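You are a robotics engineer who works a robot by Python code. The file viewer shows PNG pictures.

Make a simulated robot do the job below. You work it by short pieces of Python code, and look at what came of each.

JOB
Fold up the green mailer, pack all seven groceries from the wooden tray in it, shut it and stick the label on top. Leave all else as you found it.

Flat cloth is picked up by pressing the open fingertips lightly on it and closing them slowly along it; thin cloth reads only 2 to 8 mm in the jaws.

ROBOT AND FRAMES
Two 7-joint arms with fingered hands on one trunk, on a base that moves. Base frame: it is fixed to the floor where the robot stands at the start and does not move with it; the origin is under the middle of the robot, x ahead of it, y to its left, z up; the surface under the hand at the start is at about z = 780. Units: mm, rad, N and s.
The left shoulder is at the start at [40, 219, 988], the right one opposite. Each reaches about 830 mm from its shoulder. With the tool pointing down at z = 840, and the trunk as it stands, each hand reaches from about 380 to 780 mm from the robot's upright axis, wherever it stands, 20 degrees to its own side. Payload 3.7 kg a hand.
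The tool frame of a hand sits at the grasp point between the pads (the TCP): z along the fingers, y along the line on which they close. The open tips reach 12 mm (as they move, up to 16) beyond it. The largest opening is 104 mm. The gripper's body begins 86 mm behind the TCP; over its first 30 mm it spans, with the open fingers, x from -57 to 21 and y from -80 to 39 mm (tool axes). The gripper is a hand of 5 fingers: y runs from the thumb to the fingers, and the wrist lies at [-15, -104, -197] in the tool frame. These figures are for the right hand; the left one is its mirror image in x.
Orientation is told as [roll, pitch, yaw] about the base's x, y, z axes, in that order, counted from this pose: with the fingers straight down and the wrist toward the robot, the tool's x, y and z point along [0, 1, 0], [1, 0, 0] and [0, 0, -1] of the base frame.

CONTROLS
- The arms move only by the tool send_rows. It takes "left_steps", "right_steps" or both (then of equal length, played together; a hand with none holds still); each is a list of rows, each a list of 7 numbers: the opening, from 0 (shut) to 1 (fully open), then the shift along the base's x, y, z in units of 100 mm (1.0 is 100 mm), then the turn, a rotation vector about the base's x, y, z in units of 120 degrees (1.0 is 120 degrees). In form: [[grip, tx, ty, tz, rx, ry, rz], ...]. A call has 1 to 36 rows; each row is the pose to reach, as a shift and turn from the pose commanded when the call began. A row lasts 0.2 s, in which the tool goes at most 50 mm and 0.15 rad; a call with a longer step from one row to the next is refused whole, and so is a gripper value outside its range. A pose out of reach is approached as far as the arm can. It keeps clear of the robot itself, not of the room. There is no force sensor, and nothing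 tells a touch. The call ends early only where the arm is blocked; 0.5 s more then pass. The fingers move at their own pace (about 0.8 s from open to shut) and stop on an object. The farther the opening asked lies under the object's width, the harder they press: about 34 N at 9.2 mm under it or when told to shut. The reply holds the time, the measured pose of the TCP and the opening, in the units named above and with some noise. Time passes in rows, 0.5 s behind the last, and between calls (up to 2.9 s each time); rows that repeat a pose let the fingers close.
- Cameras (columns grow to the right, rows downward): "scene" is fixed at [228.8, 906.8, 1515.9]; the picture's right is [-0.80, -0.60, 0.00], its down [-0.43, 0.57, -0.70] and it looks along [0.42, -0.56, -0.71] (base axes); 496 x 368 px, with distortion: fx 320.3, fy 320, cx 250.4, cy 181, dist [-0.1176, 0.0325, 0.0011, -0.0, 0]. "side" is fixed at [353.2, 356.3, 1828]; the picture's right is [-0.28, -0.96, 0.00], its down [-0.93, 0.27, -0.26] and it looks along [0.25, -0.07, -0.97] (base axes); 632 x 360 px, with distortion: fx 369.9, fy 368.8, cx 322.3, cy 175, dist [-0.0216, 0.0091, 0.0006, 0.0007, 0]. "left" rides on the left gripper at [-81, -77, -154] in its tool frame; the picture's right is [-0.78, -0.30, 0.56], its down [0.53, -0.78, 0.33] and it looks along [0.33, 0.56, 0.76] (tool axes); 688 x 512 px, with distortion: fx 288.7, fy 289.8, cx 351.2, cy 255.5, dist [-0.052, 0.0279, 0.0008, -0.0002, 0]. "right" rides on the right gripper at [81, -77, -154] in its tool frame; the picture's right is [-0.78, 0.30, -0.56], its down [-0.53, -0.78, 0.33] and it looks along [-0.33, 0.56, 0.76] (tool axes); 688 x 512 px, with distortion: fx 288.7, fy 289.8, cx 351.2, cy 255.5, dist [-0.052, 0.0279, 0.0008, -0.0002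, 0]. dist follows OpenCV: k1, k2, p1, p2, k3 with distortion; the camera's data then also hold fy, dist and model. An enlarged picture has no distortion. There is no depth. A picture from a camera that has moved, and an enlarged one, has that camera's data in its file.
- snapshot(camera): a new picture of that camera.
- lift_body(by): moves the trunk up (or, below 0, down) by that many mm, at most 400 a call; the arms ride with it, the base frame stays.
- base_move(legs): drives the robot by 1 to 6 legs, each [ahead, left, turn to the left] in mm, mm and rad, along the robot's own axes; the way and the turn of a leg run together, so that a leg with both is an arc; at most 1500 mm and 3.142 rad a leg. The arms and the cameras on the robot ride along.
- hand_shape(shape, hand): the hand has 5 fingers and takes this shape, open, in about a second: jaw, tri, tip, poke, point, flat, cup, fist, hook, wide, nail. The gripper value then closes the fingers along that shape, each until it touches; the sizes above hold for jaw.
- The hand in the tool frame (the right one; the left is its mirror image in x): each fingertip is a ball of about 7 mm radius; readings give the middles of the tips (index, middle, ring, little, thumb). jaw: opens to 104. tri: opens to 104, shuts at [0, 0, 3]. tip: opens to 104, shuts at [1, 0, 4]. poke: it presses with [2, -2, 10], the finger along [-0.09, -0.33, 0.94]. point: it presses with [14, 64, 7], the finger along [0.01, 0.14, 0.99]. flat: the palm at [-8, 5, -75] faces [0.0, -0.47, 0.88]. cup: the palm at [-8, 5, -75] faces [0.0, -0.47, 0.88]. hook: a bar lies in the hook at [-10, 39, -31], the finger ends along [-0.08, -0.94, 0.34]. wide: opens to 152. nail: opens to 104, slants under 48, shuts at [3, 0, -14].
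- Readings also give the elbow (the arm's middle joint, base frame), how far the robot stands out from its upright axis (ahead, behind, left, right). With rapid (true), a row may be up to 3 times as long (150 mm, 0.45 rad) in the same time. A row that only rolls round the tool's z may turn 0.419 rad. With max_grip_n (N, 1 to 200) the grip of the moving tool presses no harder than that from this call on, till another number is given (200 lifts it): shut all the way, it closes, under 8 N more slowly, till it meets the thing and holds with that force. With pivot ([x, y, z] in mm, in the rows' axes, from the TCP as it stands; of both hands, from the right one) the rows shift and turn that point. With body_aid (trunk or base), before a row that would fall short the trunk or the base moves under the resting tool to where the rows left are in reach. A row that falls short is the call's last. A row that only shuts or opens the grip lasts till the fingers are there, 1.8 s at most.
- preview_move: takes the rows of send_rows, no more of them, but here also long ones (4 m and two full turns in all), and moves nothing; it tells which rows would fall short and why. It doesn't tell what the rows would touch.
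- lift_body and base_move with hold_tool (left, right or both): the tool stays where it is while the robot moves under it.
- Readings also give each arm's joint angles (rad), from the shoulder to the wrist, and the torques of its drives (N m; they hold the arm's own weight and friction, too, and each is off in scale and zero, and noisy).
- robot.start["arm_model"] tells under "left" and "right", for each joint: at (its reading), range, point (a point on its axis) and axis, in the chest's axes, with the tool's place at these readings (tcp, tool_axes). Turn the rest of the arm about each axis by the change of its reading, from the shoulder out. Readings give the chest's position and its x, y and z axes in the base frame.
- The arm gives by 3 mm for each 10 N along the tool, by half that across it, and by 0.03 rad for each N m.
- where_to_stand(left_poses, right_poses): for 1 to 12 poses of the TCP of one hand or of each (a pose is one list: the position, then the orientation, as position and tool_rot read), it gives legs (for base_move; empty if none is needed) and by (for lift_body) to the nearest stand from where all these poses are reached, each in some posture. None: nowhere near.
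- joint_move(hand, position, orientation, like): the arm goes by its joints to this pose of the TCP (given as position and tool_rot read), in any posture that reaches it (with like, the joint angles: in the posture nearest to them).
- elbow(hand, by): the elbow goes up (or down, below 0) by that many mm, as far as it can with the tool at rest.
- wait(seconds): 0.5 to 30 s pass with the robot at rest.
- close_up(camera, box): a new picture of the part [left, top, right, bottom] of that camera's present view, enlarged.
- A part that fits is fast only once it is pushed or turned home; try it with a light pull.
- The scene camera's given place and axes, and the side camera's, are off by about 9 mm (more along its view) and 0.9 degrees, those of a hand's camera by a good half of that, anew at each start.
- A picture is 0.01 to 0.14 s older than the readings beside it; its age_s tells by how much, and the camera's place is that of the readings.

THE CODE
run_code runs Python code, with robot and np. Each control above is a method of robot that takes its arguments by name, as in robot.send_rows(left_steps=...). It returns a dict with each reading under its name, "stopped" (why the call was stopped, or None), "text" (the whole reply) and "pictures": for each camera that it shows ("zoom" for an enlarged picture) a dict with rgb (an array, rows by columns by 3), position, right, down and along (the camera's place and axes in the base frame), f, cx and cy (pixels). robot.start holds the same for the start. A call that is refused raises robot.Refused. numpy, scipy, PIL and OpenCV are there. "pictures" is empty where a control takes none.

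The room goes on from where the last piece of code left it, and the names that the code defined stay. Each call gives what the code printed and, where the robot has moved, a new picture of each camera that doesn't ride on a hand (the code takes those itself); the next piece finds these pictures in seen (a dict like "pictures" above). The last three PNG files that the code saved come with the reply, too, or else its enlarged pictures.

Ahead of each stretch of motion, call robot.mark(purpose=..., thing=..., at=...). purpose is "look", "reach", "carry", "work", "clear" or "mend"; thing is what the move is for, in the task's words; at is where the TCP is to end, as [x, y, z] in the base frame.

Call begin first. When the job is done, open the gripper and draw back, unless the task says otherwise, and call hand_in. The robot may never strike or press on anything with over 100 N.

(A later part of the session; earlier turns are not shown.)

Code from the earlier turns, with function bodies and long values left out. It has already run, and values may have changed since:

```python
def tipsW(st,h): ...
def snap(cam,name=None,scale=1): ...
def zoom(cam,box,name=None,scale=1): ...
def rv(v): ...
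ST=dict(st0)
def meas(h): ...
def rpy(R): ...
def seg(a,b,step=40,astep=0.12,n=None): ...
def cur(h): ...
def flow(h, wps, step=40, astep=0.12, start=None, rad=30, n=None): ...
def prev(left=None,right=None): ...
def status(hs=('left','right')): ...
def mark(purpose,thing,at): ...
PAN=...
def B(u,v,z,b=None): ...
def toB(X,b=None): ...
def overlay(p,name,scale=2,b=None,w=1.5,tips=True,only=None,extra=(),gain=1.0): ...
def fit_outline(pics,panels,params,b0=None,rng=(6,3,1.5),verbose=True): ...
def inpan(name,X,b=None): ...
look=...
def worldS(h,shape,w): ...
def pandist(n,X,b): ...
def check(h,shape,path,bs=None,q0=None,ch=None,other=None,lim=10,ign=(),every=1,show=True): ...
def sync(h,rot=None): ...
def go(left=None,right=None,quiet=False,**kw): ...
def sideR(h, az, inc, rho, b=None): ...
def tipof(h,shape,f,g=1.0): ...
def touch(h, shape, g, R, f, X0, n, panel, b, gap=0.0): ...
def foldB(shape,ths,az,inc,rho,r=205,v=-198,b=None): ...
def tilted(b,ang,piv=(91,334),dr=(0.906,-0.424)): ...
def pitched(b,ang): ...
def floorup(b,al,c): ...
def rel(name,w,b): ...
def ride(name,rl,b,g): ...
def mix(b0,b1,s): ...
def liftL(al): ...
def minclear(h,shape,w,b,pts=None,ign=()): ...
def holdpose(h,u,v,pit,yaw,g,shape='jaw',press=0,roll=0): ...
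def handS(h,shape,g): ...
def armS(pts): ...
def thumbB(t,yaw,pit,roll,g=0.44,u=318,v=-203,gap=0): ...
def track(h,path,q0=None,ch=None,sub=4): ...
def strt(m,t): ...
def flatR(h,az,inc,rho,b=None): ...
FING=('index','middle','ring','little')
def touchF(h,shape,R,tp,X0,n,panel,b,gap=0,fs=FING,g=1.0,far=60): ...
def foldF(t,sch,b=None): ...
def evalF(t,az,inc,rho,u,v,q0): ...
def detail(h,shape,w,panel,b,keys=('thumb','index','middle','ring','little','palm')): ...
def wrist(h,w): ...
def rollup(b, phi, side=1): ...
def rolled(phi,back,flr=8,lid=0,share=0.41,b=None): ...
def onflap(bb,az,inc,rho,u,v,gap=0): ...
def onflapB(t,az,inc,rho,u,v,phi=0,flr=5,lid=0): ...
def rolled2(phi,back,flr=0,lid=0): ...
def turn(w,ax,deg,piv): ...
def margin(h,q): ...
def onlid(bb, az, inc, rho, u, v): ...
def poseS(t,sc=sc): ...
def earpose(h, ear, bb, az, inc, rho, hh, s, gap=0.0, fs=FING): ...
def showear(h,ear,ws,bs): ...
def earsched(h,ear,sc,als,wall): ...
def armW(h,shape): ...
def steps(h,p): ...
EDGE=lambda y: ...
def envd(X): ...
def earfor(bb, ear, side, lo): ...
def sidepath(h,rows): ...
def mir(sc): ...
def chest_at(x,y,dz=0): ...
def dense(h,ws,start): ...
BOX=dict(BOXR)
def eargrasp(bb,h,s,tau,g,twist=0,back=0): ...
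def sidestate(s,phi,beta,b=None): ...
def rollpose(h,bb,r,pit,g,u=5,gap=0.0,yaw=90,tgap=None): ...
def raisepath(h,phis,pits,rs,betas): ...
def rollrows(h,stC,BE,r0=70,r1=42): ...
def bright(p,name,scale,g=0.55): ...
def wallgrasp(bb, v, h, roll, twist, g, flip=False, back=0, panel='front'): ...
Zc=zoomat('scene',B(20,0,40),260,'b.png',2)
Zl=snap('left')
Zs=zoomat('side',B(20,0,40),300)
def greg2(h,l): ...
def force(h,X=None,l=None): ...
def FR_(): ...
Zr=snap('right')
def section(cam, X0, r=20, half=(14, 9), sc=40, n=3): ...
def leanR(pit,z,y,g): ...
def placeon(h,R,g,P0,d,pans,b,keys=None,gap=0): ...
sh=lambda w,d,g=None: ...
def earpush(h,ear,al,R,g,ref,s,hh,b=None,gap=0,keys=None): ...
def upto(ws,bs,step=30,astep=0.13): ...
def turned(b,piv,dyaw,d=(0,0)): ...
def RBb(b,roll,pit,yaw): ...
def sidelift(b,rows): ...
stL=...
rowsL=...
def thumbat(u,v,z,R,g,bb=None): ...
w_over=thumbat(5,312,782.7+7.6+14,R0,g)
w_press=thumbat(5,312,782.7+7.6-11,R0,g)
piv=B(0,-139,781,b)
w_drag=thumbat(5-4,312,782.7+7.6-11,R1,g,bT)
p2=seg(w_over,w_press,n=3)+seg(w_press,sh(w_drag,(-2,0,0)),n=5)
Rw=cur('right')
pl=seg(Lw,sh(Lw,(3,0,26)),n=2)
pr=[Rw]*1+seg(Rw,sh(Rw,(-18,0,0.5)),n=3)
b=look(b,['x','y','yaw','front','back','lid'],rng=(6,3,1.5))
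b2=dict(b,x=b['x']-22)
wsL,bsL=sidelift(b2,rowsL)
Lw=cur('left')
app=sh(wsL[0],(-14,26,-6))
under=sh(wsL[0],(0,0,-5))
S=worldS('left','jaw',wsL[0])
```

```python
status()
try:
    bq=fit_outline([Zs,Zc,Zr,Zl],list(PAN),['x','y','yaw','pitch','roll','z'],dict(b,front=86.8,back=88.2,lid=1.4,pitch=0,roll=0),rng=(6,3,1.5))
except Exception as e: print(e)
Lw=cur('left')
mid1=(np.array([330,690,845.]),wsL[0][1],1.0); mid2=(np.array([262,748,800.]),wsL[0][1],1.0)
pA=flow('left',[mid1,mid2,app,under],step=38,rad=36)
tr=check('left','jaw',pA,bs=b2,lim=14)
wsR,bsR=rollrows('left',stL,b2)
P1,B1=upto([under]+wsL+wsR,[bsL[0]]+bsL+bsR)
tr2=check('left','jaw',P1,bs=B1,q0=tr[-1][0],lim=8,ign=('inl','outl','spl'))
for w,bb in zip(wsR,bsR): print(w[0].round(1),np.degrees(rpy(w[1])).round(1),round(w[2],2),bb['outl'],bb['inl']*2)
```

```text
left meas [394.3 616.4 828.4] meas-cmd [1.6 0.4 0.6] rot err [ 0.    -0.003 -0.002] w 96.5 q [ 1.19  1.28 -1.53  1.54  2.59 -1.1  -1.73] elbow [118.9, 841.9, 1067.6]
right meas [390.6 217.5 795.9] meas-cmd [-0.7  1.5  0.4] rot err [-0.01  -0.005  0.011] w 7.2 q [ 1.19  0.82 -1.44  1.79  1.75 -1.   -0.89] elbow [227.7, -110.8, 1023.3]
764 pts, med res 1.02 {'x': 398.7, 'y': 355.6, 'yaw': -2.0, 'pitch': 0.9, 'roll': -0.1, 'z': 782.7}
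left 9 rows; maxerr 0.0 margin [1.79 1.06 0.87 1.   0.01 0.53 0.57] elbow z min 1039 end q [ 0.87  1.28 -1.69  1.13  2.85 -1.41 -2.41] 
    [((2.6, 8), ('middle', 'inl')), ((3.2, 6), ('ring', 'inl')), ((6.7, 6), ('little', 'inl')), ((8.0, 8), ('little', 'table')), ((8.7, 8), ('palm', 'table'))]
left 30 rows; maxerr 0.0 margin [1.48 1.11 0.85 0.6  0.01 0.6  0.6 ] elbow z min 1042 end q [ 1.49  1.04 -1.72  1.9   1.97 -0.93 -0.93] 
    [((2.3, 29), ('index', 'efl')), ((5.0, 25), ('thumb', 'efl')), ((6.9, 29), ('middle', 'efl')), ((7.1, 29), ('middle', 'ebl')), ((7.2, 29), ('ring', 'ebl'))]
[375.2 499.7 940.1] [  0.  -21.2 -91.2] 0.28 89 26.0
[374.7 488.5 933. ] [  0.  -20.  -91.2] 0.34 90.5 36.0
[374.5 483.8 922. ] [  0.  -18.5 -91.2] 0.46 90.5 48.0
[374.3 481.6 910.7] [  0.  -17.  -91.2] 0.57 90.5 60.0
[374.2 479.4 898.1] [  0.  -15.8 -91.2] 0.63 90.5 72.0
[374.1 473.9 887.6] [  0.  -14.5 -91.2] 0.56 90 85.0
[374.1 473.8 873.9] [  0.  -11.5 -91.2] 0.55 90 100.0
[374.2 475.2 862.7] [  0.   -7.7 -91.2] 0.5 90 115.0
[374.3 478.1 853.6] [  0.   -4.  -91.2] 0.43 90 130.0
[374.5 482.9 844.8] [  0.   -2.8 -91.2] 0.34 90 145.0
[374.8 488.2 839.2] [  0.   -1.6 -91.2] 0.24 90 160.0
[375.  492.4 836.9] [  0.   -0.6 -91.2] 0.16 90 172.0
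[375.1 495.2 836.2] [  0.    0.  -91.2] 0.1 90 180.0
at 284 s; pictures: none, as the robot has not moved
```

```python
b=dict(b,x=399.5,y=355.4,yaw=-1.9,front=86.8,back=88.2,lid=1.4)
b2=dict(b,x=b['x']-22)
wsL,bsL=sidelift(b2,rowsL)
app=sh(wsL[0],(-14,32,-4)); under=sh(wsL[0],(-1,0,-6))
mid1=(np.array([325,700,846.]),wsL[0][1],1.0); mid2=(np.array([258,762,800.]),wsL[0][1],1.0)
pA=flow('left',[mid1,mid2,app,under],step=36,rad=30)
tr=check('left','jaw',pA,bs=b2,lim=14)
Rw=cur('right'); pr=seg(Rw,sh(Rw,(-21.5,0,-3.5)),n=4)
if prev(left=pA,right=pr):
    mark('reach','left side panel of the green mailer',under[0])
    go(left=pA,right=pr)
    print(force('left'),force('right'))
    b=look(b2,['x','y','yaw'],rng=(10,6,3,1.5))
    for v in (236,334): 
        X=B(-92,v,781,b); print(v,X.round(1),'overhang',(EDGE(X[1])-X[0]).round(1))
    overlay(Zl,'l.png',1.5,b=b)
```

```text
left 10 rows; maxerr 0.0 margin [1.79 1.05 0.87 1.   0.   0.49 0.57] elbow z min 1038 end q [ 0.87  1.28 -1.69  1.13  2.86 -1.41 -2.42] 
    [((3.9, 9), ('middle', 'inl')), ((4.8, 9), ('ring', 'inl')), ((8.5, 9), ('little', 'table')), ((8.6, 9), ('palm', 'table')), ((9.3, 9), ('little', 'inl'))]
every row is in reach
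left meas [280.9 724.9 702.8] meas-cmd [-0.2  0.9 -0. ] rot err [-0.    -0.005  0.002] w 97.5 q [ 0.76  1.29 -1.53  1.14  2.8  -1.41 -2.38] elbow [89.6, 844.1, 1034.9]
right meas [370.4 216.5 794.2] meas-cmd [0.6 0.5 2.2] rot err [-0.008 -0.005  0.011] w 7.6 q [ 1.18  0.86 -1.45  1.87  1.72 -0.98 -0.85] elbow [219.5, -122.9, 1025.5]
[ 0.1 -1.1 -0.5] [-1.5  0.3 -4.7]
783 pts, med res 1.1 {'x': 378.5, 'y': 355.6, 'yaw': -1.4}
236 [292.3 593.8 781. ] overhang 44.8
334 [294.7 691.8 781. ] overhang 46.3
at 287 s; pictures: scene, side, a.png, b.png, l.png
```

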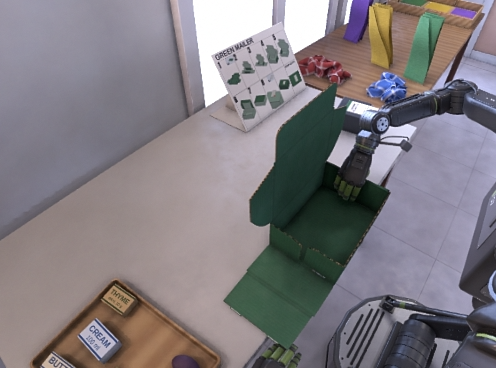

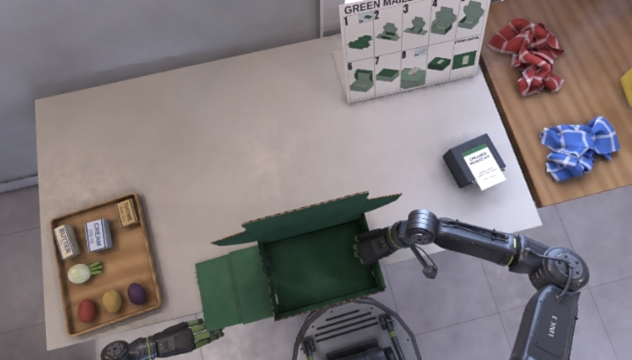

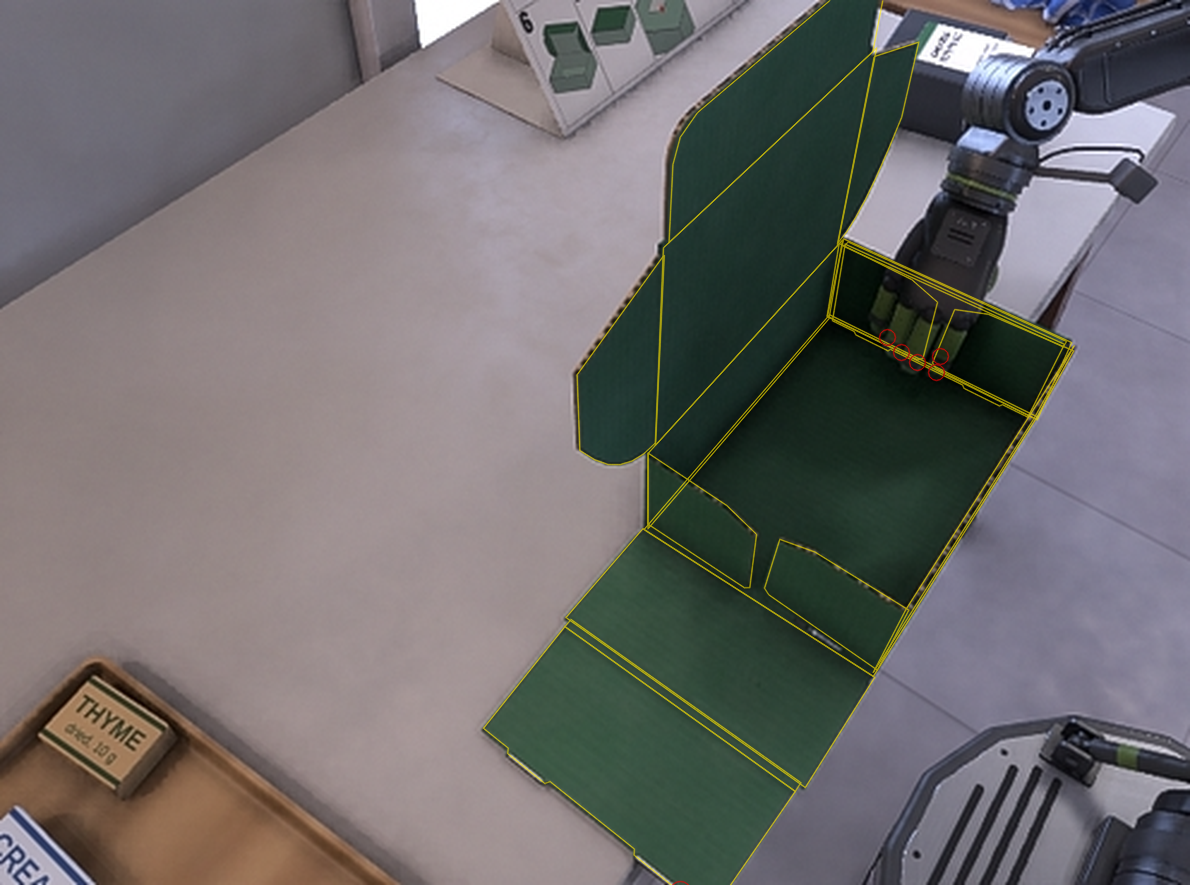

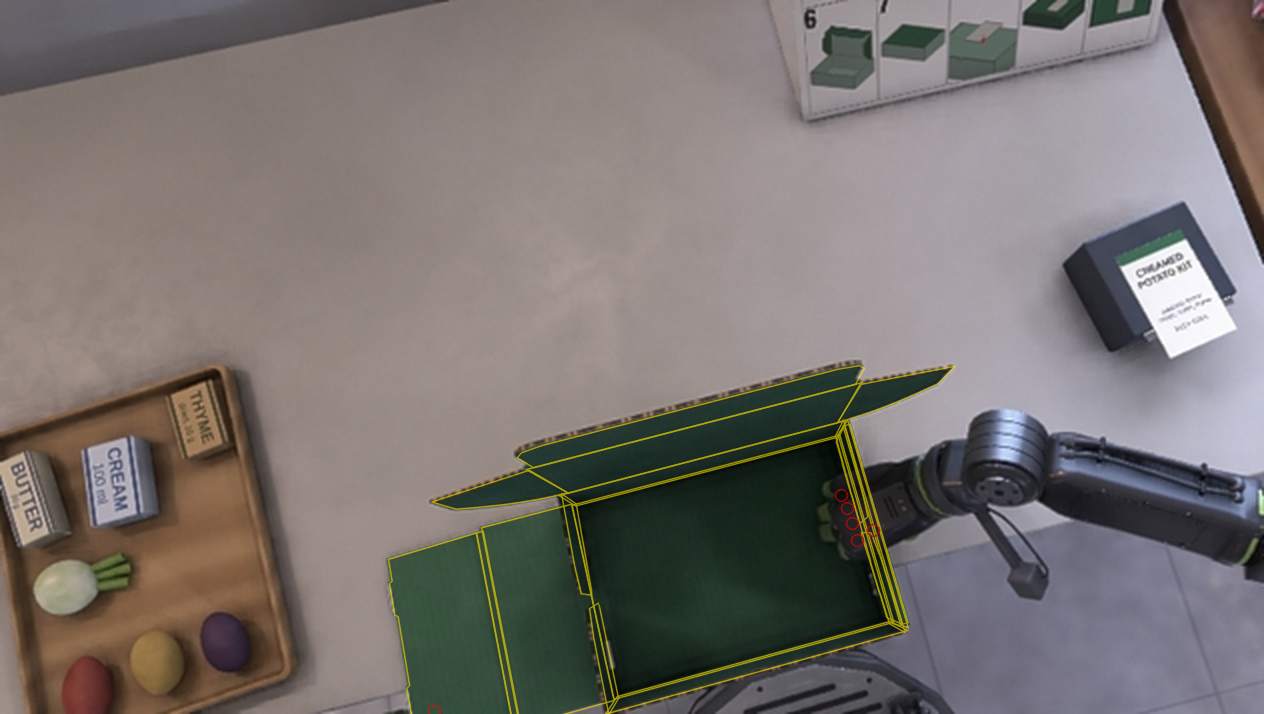

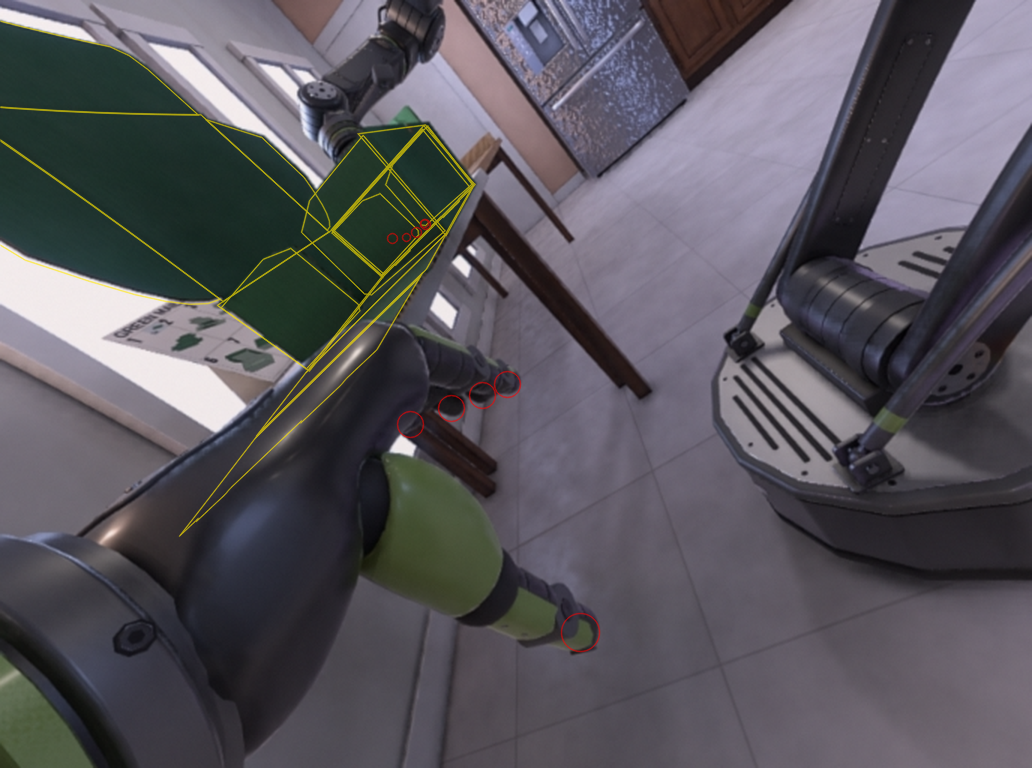

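```python
BOX.update(x=b['x'],y=b['y'],yaw=b['yaw'])
wsL,bsL=sidelift(b,rowsL)
P1,B1=upto([cur('left')]+wsL[1:8],[bsL[0]]+bsL[1:8],step=34)
tr=check('left','jaw',P1,bs=B1,lim=8,ign=('inl','outl','spl'))
Rw=cur('right'); pr=seg(Rw,sh(Rw,(0,0,-4)),n=2)
if prev(left=P1):
    mark('work','left side wall of the green mailer',P1[-1][0])
    go(left=P1,right=pr)
    print(force('left'),force('right'))
    bb=look(dict(bsL[7]),['x','y','yaw','outl','inl'],rng=(10,6,3,1.5))
    overlay(Zl,'l.png',1.5,b=bb)
```

```text
left 11 rows; maxerr 0.0 margin [1.77 1.1  1.05 0.85 0.07 0.61 0.68] elbow z min 1050 end q [ 1.2   1.29 -1.31  1.66  2.57 -1.23 -1.5 ] 
    []
every row is in reach
left meas [377.6 577.8 914.3] meas-cmd [ 0.2 -1.  -0.5] rot err [-0.    -0.004 -0.005] w 54.7 q [ 1.18  1.29 -1.29  1.66  2.56 -1.23 -1.5 ] elbow [119.5, 844.7, 1074.3]
right meas [371.2 216.1 794.2] meas-cmd [1.4 0.1 6.2] rot err [-0.001 -0.007  0.013] w 6.2 q [ 1.17  0.86 -1.44  1.87  1.73 -0.98 -0.86] elbow [217.0, -122.7, 1024.4]
[-0.1 -3.3 -0.1] [ -1.1   1.5 -13.9]
190 pts, med res 1.36 {'x': 384.1, 'y': 363.4, 'yaw': -1.7, 'outl': 75.2, 'inl': -350.1}
at 292 s; pictures: scene, side, a.png, b.png, l.png
```

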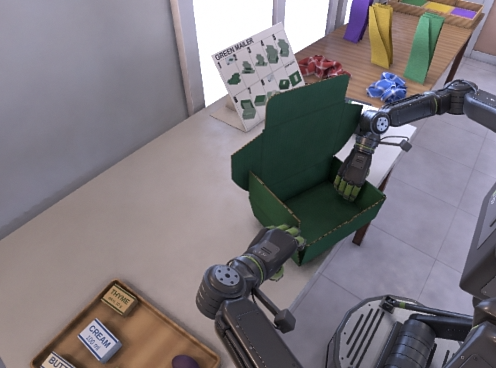

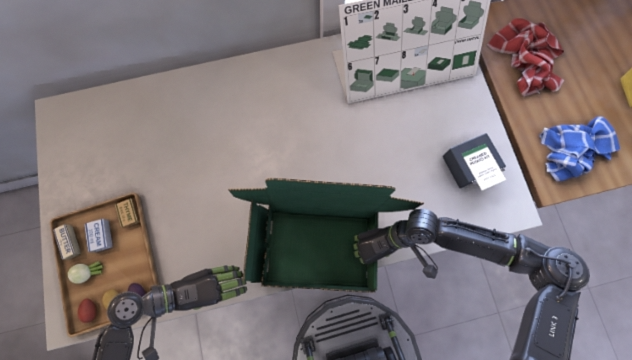

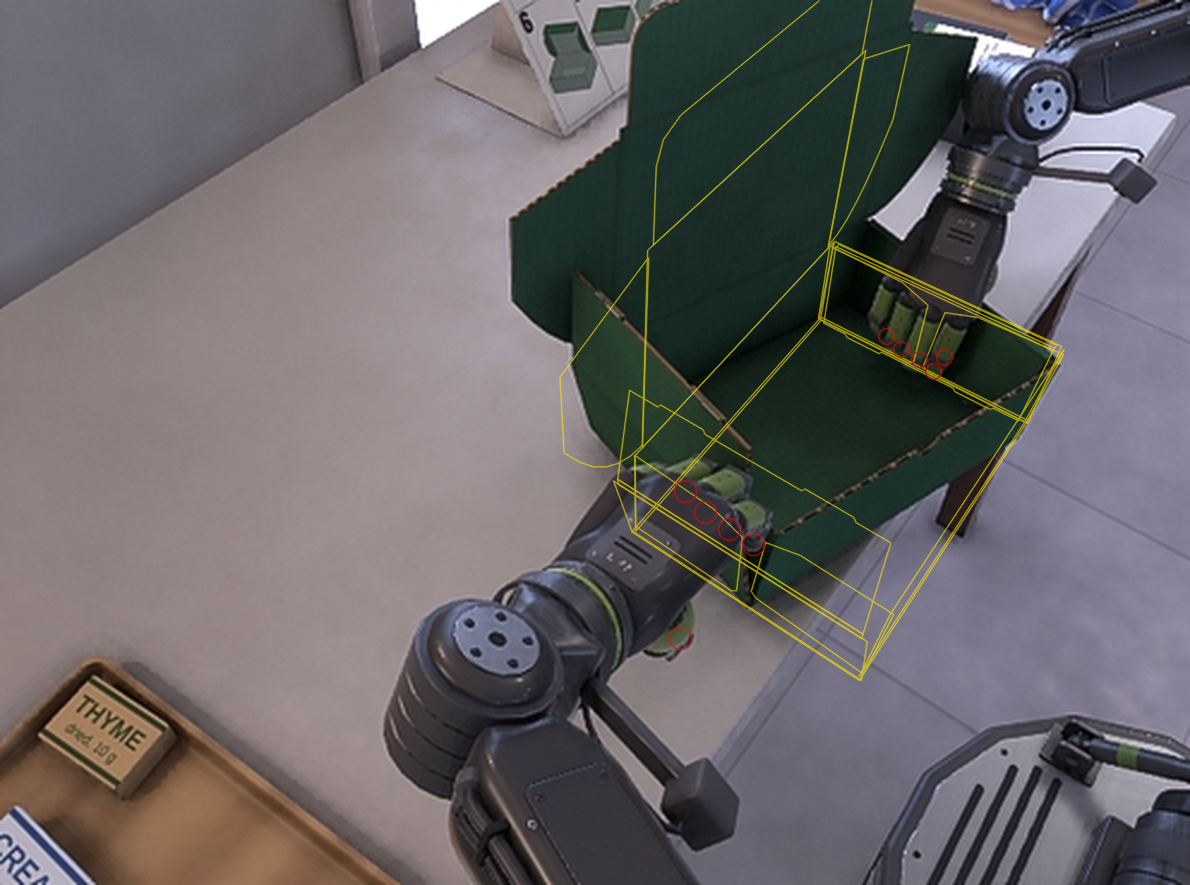

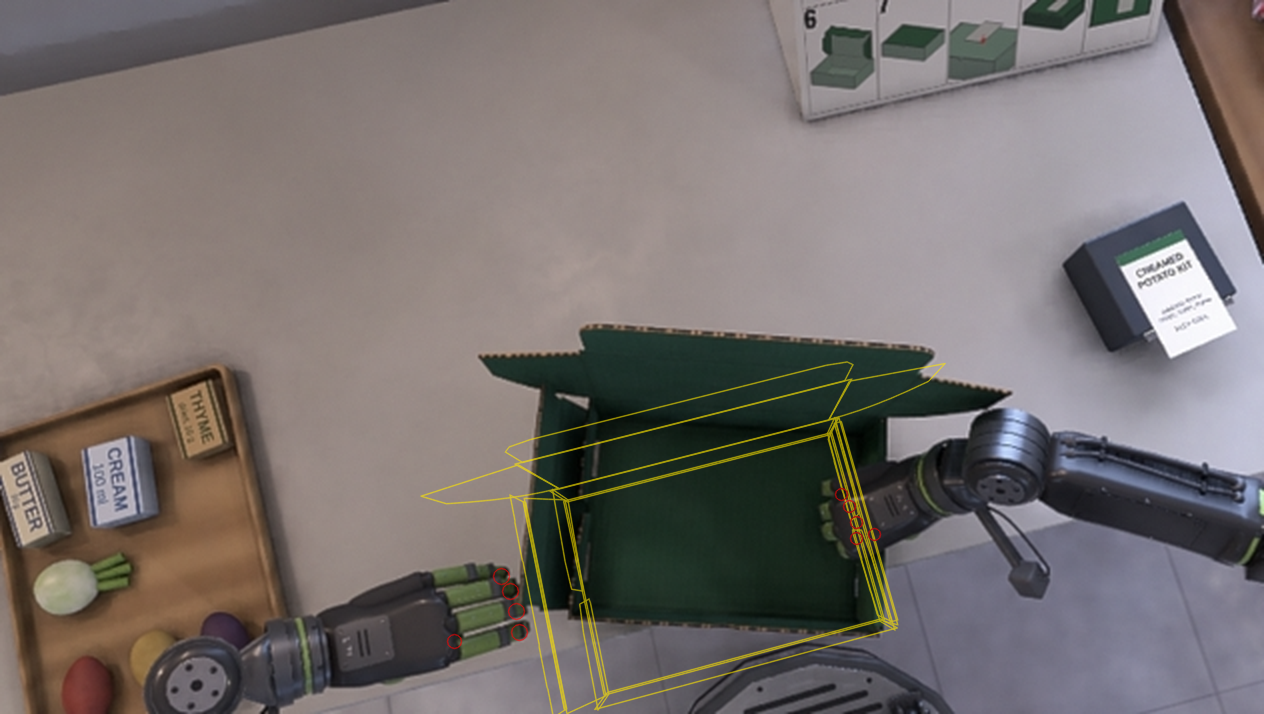

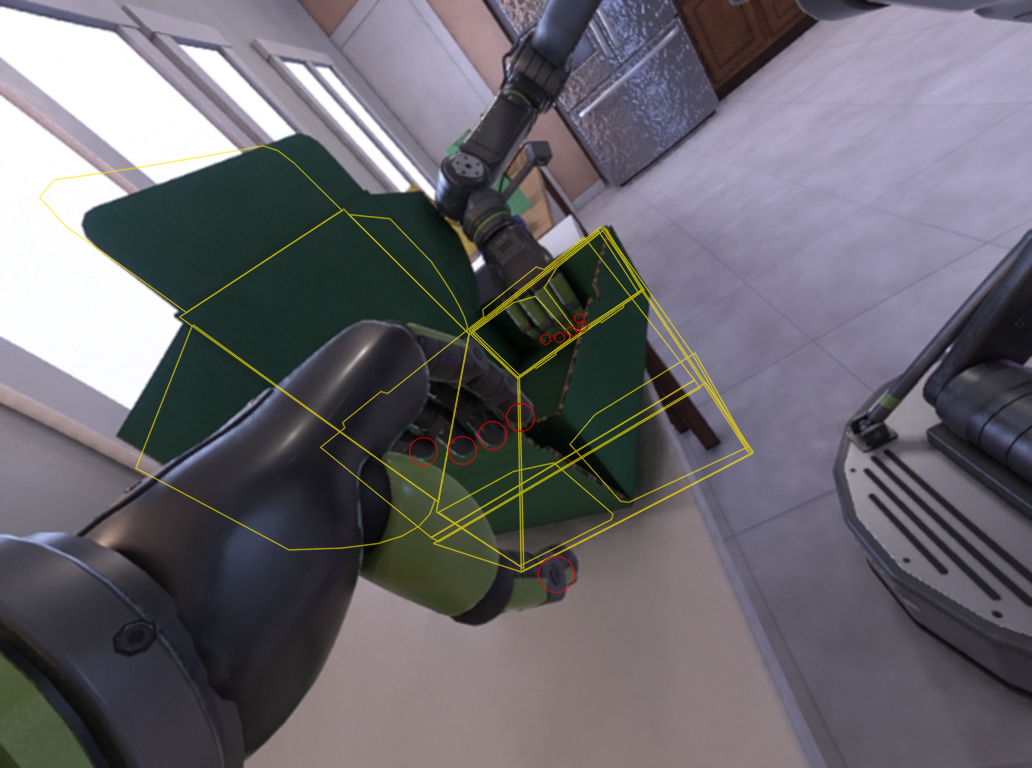

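```python
piv=np.array([371.2,216.1,781])
b0=turned(bsL[7],piv,-18)
bb=fit_outline([Zs,Zc,Zl,Zr],['floor','front','back','lid','tuck','fll','flr'],['x','y','yaw'],b0,rng=(20,14,8,5,3,1.5))
bb=fit_outline([Zs,Zc,Zl,Zr],list(PAN),['x','y','yaw','roll','z','outl','spl'],bb,rng=(10,6,3,1.5))
overlay(Zc,'a.png',2.4,b=bb); overlay(Zs,'b.png',2,b=bb); overlay(Zl,'l.png',1.5,b=bb)
for X in tipsW(ST,'left'): print(toB(X,bb).round(1),pandist('inl',X[None],bb).round(1),pandist('outl',X[None],bb).round(1))
for X in tipsW(ST,'right'): print(toB(X,bb).round(1))
```

```text
299 pts, med res 0.96 {'x': 417.4, 'y': 330.8, 'yaw': -19.7}
685 pts, med res 1.01 {'x': 420.3, 'y': 345.9, 'yaw': -19.6, 'roll': 2.9, 'z': 789.9, 'outl': 71.7, 'spl': 10.3}
[-114.5  177.7  926. ] [21.9] [41.7]
[-97.6 183.1 925.9] [10.2] [39.1]
[-81.3 189.  928.9] [15.] [43.5]
[-69.4 196.4 942.5] [22.6] [58.6]
[-127.   239.4  896.1] [72.7] [71.9]
[ -11.3 -129.6  791.2]
[   4.5 -129.4  792.3]
[  19.4 -121.4  796.8]
[  30.2 -111.1  809.1]
[  -5.8 -147.9  793. ]
at 292 s; pictures: a.png, b.png, l.png
```

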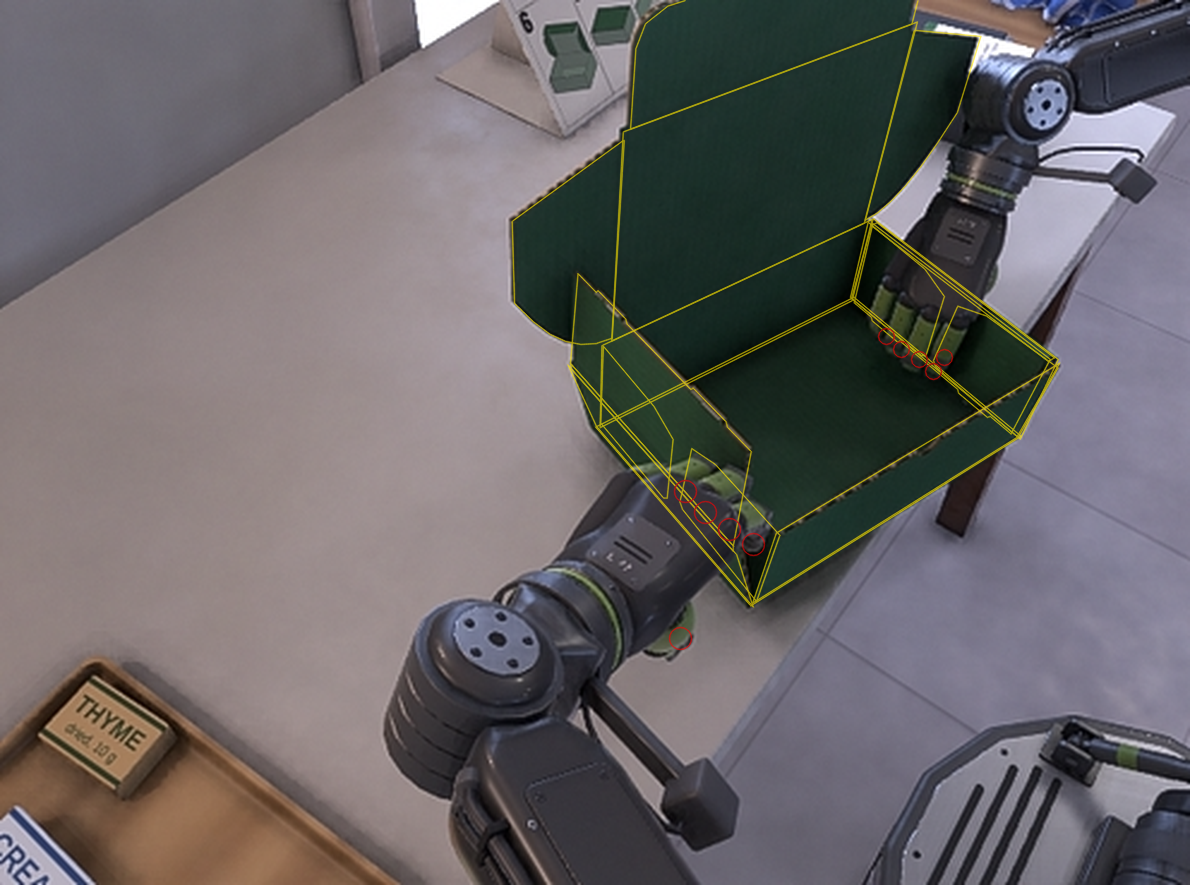

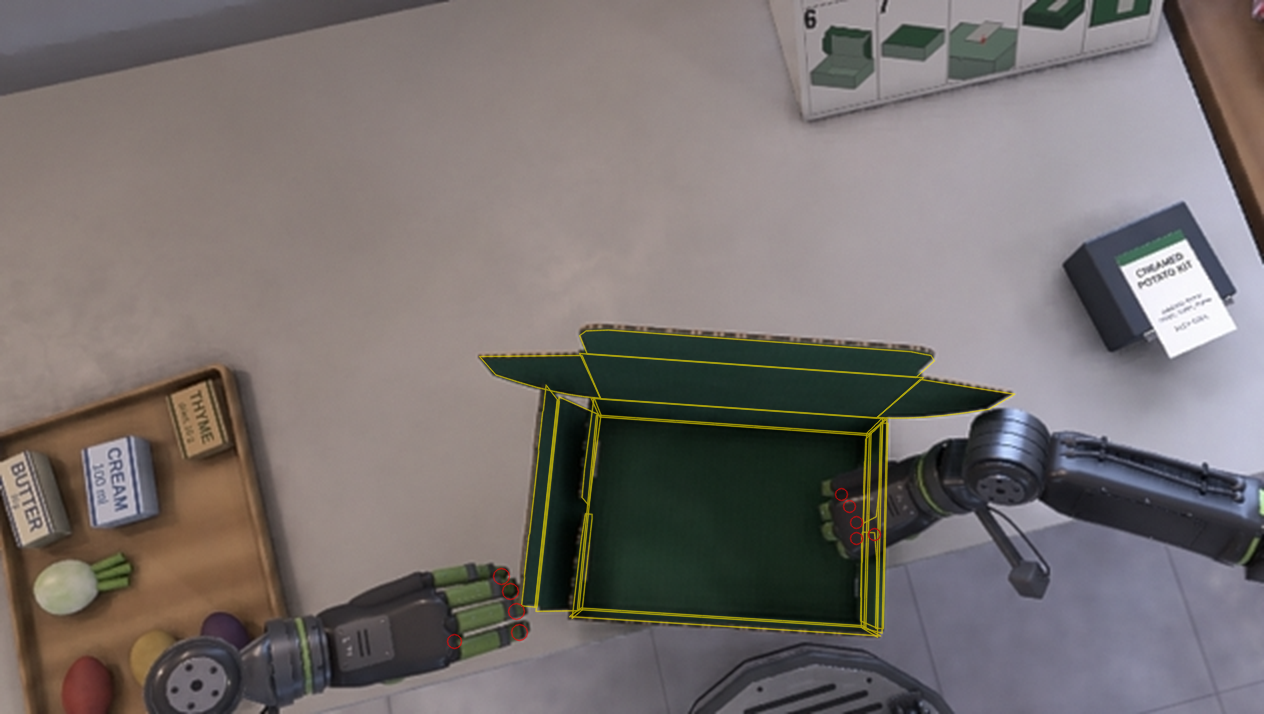

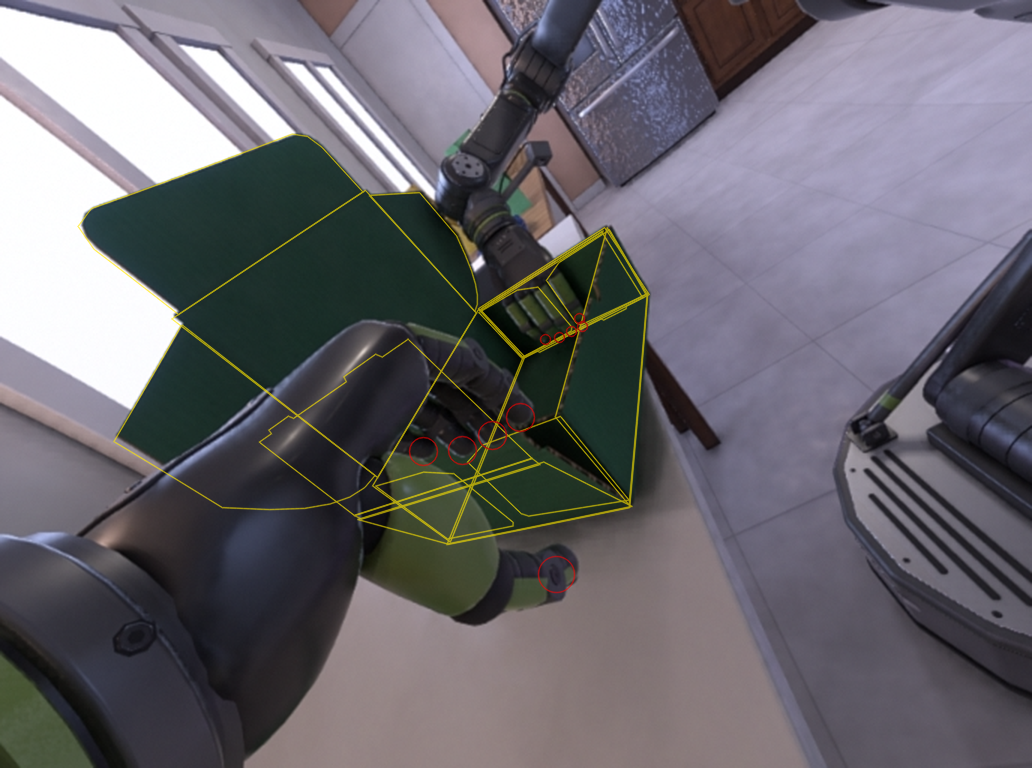

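```python
C=tipsW(ST,'left')[2]; print(C)
Rw=cur('right'); Pm=meas('right')[0]
pr=[]
for a in np.radians([2,5.5,9.5,13.5,16.5,18]):
    X=C+rv([0,0,a])@(Pm-C); pr.append((np.array([X[0],X[1],792.0]),Rw[1],0.0))
print([p[0].round(1) for p in pr])
bE=turned(bb,C,18); print(bE['x'],bE['y'],bE['yaw'])
if prev(right=pr):
    mark('mend','green mailer',pr[-1][0])
    go(right=pr)
    print(force('left'),force('right'))
    Zs=zoom('side',[150,60,420,320]);Zc=zoom('scene',[130,95,380,340]); Zr=snap('right'); Zl=snap('left')
    overlay(Zc,'a.png',2.4,b=bE); overlay(Zs,'b.png',2,b=bE)
```

```text
[404.69139467 544.88372499 928.87515607]
[array([382.7, 215.1, 792. ]), array([402.9, 214.4, 792. ]), array([425.9, 215.1, 792. ]), array([448.9, 217.4, 792. ]), array([466. , 220.1, 792. ]), array([474.4, 221.8, 792. ])]
481.06804986712604 360.4814222748811 -1.5501924059961034
every row is in reach
right meas [474.2 222.3 794.7] meas-cmd [-0.2  0.5  2.7] rot err [-0.006  0.002  0.023] w 7.0 q [ 1.23  0.62 -1.4   1.38  1.87 -1.13 -1.12] elbow [265.7, -64.3, 1025.6]
[-1.4 -4.6 -0.6] [ 3.2  1.4 -5.2]
at 293 s; pictures: scene, side, a.png, b.png
```

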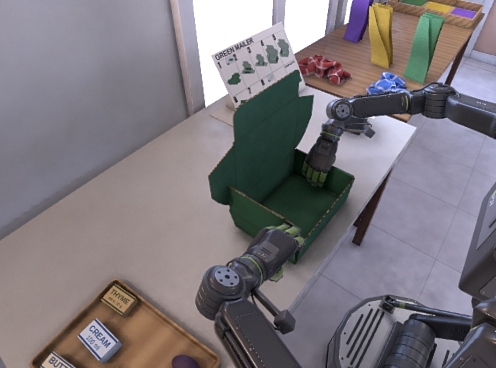

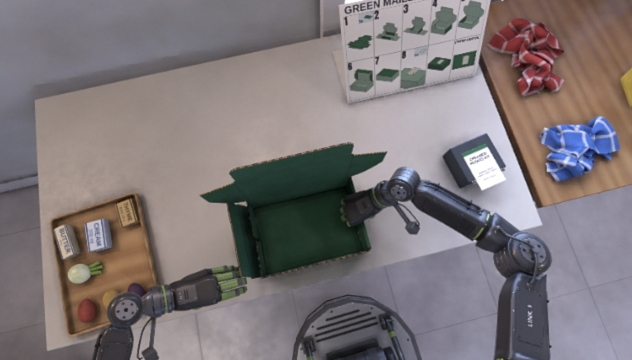

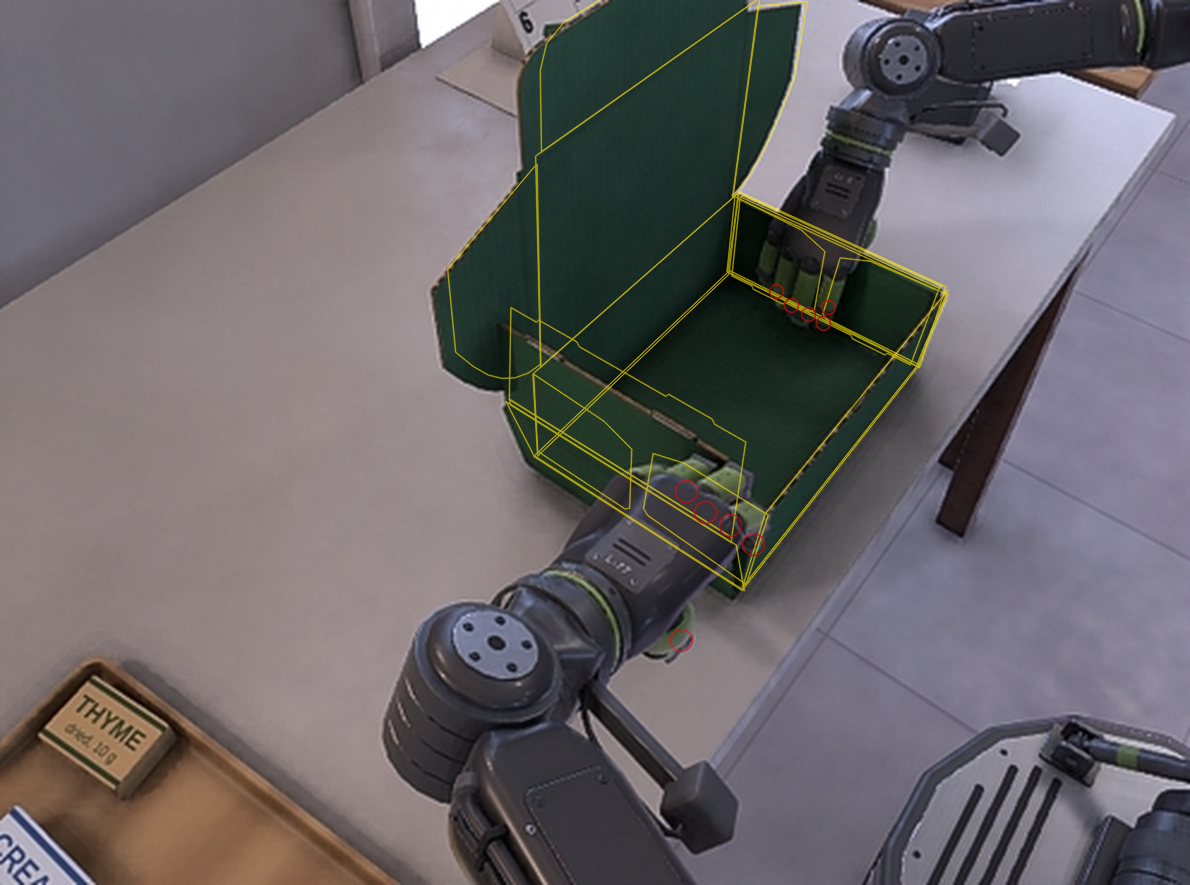

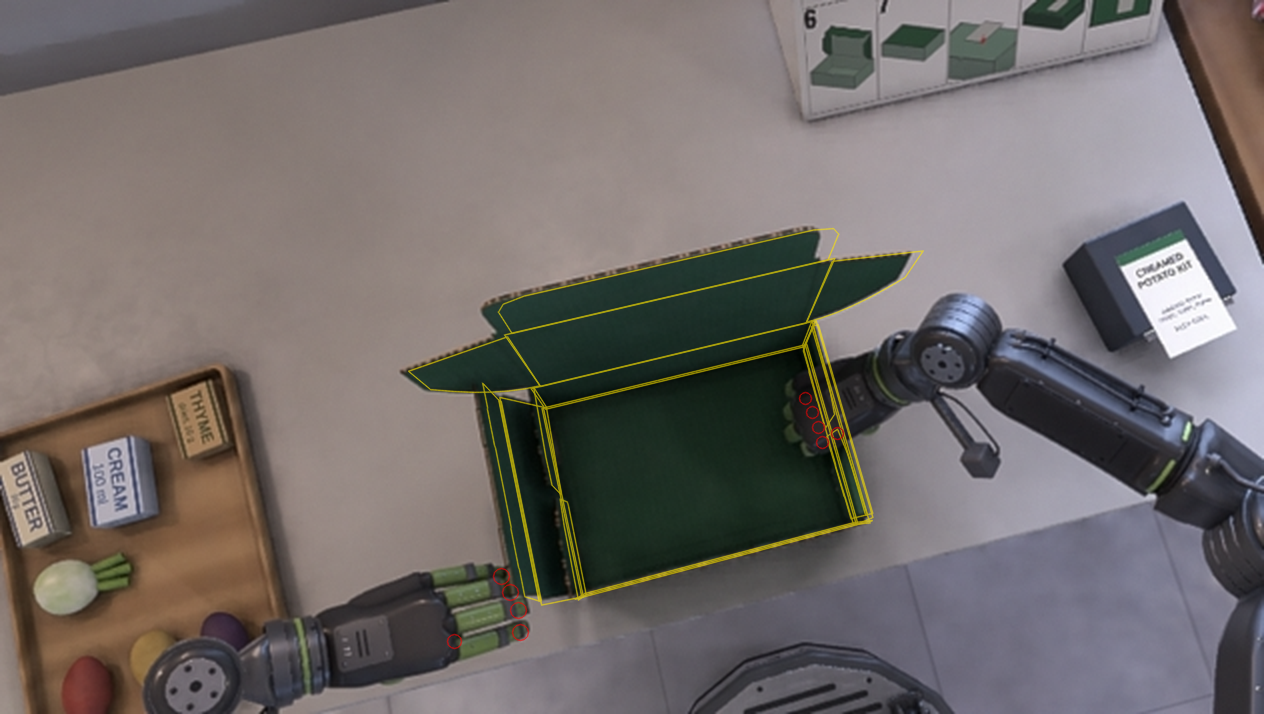

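```python
bb=fit_outline([Zs,Zc,Zl,Zr],list(PAN),['x','y','yaw','roll','z','outl','spl'],dict(bE,roll=0,z=781.2,y=366),rng=(10,6,3,1.5))
overlay(Zc,'a.png',2.4,b=bb); overlay(Zs,'b.png',2,b=bb)
for X in tipsW(ST,'left'): print(toB(X,bb).round(1),pandist('inl',X[None],bb).round(1),pandist('outl',X[None],bb).round(1))
b=dict(bb,roll=0,z=781.2)
rows2=[(55,12,0,-27,-91,0.7,-69,312),(42,9,0,-27,-91,0.8,-62,312),(33,6,0,-27,-91,0.85,-30,312),(32,6,0,-27,-91,0.85,15,313),(38,8,0,-27,-91,0.85,43,315),(47,12,0,-27,-90,0.8,47,318),(58,16,0,-27,-90,0.7,47,319),(70,18,0,-26,-90,0.55,47,321),(82,21,0,-24,-90,0.42,47,323)]
ws2,bs2=sidelift(b,rows2)
BOX.update(x=b['x'],y=b['y'],yaw=b['yaw'])
wsR,bsR=rollrows('left',stL,b)
for w,q in zip(ws2+wsR[:3],bs2+bsR[:3]):
    S=worldS('left','jaw',w); print(w[0].round(1),np.degrees(rpy(w[1])).round(1),round(w[2],2),q['outl'],q['inl']*2,'mid in panel',inpan('inl',S['middle'][-1:,:3],q).round(1),{k:(pandist('inl',S[k][:,:3],q)-S[k][:,3]).argmin() for k in FING},{k:(pandist('inl',S[k][:,:3],q)-S[k][:,3]).min().round(1) for k in FING})
P1,B1=upto([cur('left')]+ws2+wsR,[bb]+bs2+bsR,step=34)
tr=check('left','jaw',P1,bs=B1,lim=8,ign=('inl','outl','spl'))
```

```text
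527 pts, med res 0.97 {'x': 484.2, 'y': 360.5, 'yaw': -2.0, 'roll': 0.5, 'z': 783.6, 'outl': 74.8, 'spl': 4.3}
[-120.9  181.9  926.1] [30.3] [56.9]
[-102.9  179.9  927.2] [13.4] [52.9]
[-86.8 183.5 930. ] [11.8] [56.2]
[-72.5 185.7 942.6] [13.5] [68.9]
[-114.5  245.9  895.3] [78.2] [81.]
[382.5 633.7 887.6] [  0. -27. -93.] 0.7 55 12.0 mid in panel [[-100.9  291.4  -11.1]] {'index': np.int64(16), 'middle': np.int64(15), 'ring': np.int64(13), 'little': np.int64(13)} {'index': np.float64(20.7), 'middle': np.float64(1.7), 'ring': np.float64(-0.2), 'little': np.float64(4.0)}
[391.  677.5 850.2] [  0. -27. -93.] 0.8 42 9.0 mid in panel [[-94.  291.  -27.2]] {'index': np.int64(13), 'middle': np.int64(9), 'ring': np.int64(8), 'little': np.int64(10)} {'index': np.float64(24.4), 'middle': np.float64(-0.0), 'ring': np.float64(7.2), 'little': np.float64(14.6)}
[423.7 697.2 819.7] [  0. -27. -93.] 0.85 33 6.0 mid in panel [[-62.  291.9 -35.1]] {'index': np.int64(7), 'middle': np.int64(9), 'ring': np.int64(7), 'little': np.int64(8)} {'index': np.float64(17.8), 'middle': np.float64(-0.2), 'ring': np.float64(7.6), 'little': np.float64(15.1)}
[468.7 698.1 817.3] [  0. -27. -93.] 0.85 32 6.0 mid in panel [[-17. 293. -36.]] {'index': np.int64(6), 'middle': np.int64(9), 'ring': np.int64(8), 'little': np.int64(8)} {'index': np.float64(17.4), 'middle': np.float64(-0.0), 'ring': np.float64(7.8), 'little': np.float64(15.4)}
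[496.3 686.7 839.1] [  0. -27. -93.] 0.85 38 8.0 mid in panel [[ 11.  294.  -30.4]] {'index': np.int64(8), 'middle': np.int64(9), 'ring': np.int64(8), 'little': np.int64(10)} {'index': np.float64(18.9), 'middle': np.float64(-0.2), 'ring': np.float64(8.2), 'little': np.float64(15.5)}
[498.9 661.7 871.1] [  0. -27. -92.] 0.8 47 12.0 mid in panel [[ 15.2 296.4 -21.3]] {'index': np.int64(17), 'middle': np.int64(11), 'ring': np.int64(10), 'little': np.int64(13)} {'index': np.float64(13.5), 'middle': np.float64(-0.1), 'ring': np.float64(7.8), 'little': np.float64(12.2)}
[497.7 624.6 899.9] [  0. -27. -92.] 0.7 58 16.0 mid in panel [[ 15.3 298.6 -14. ]] {'index': np.int64(16), 'middle': np.int64(15), 'ring': np.int64(17), 'little': np.int64(13)} {'index': np.float64(6.3), 'middle': np.float64(-0.1), 'ring': np.float64(5.3), 'little': np.float64(10.0)}
[496.4 583.6 922.8] [  0. -26. -92.] 0.55 70 18.0 mid in panel [[ 15.4 302.8 -11.4]] {'index': np.int64(16), 'middle': np.int64(15), 'ring': np.int64(17), 'little': np.int64(13)} {'index': np.float64(3.6), 'middle': np.float64(-0.1), 'ring': np.float64(3.6), 'little': np.float64(10.8)}
[495.  537.7 936.8] [  0. -24. -92.] 0.42 82 21.0 mid in panel [[ 15.6 307.3  -8.6]] {'index': np.int64(16), 'middle': np.int64(15), 'ring': np.int64(17), 'little': np.int64(13)} {'index': np.float64(0.7), 'middle': np.float64(-0.1), 'ring': np.float64(1.7), 'little': np.float64(10.8)}
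[483.2 505.3 940.3] [  0.  -21.2 -92. ] 0.28 89 26.0 mid in panel [[  5.  309.   -8.5]] {'index': np.int64(16), 'middle': np.int64(19), 'ring': np.int64(17), 'little': np.int64(13)} {'index': np.float64(0.4), 'middle': np.float64(-0.0), 'ring': np.float64(2.2), 'little': np.float64(11.9)}
[482.8 493.7 933. ] [  0. -20. -92.] 0.34 90.5 36.0 mid in panel [[  5.  307.4  -8.5]] {'index': np.int64(16), 'middle': np.int64(19), 'ring': np.int64(17), 'little': np.int64(13)} {'index': np.float64(0.5), 'middle': np.float64(-0.0), 'ring': np.float64(2.8), 'little': np.float64(14.6)}
[482.7 489.  922. ] [  0.  -18.5 -92. ] 0.46 90.5 48.0 mid in panel [[  5.  305.5  -8. ]] {'index': np.int64(16), 'middle': np.int64(19), 'ring': np.int64(17), 'little': np.int64(13)} {'index': np.float64(0.1), 'middle': np.float64(-0.5), 'ring': np.float64(2.8), 'little': np.float64(16.9)}
left 32 rows; maxerr 4.9 margin [1.59 1.06 1.07 0.16 0.26 0.09 0.95] elbow z min 1024 end q [ 1.37  0.78 -1.5   1.38  2.03 -1.16 -1.15] 
    [((2.1, 31), ('index', 'efl')), ((4.7, 7), ('thumb', 'table')), ((5.1, 28), ('thumb', 'efl')), ((6.7, 28), ('thumb', 'ebl')), ((6.9, 31), ('middle', 'ebl')), ((7.4, 31), ('ring', 'ebl')), ((7.9, 31), ('middle', 'efl'))]
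at 293 s; pictures: a.png, b.png
```

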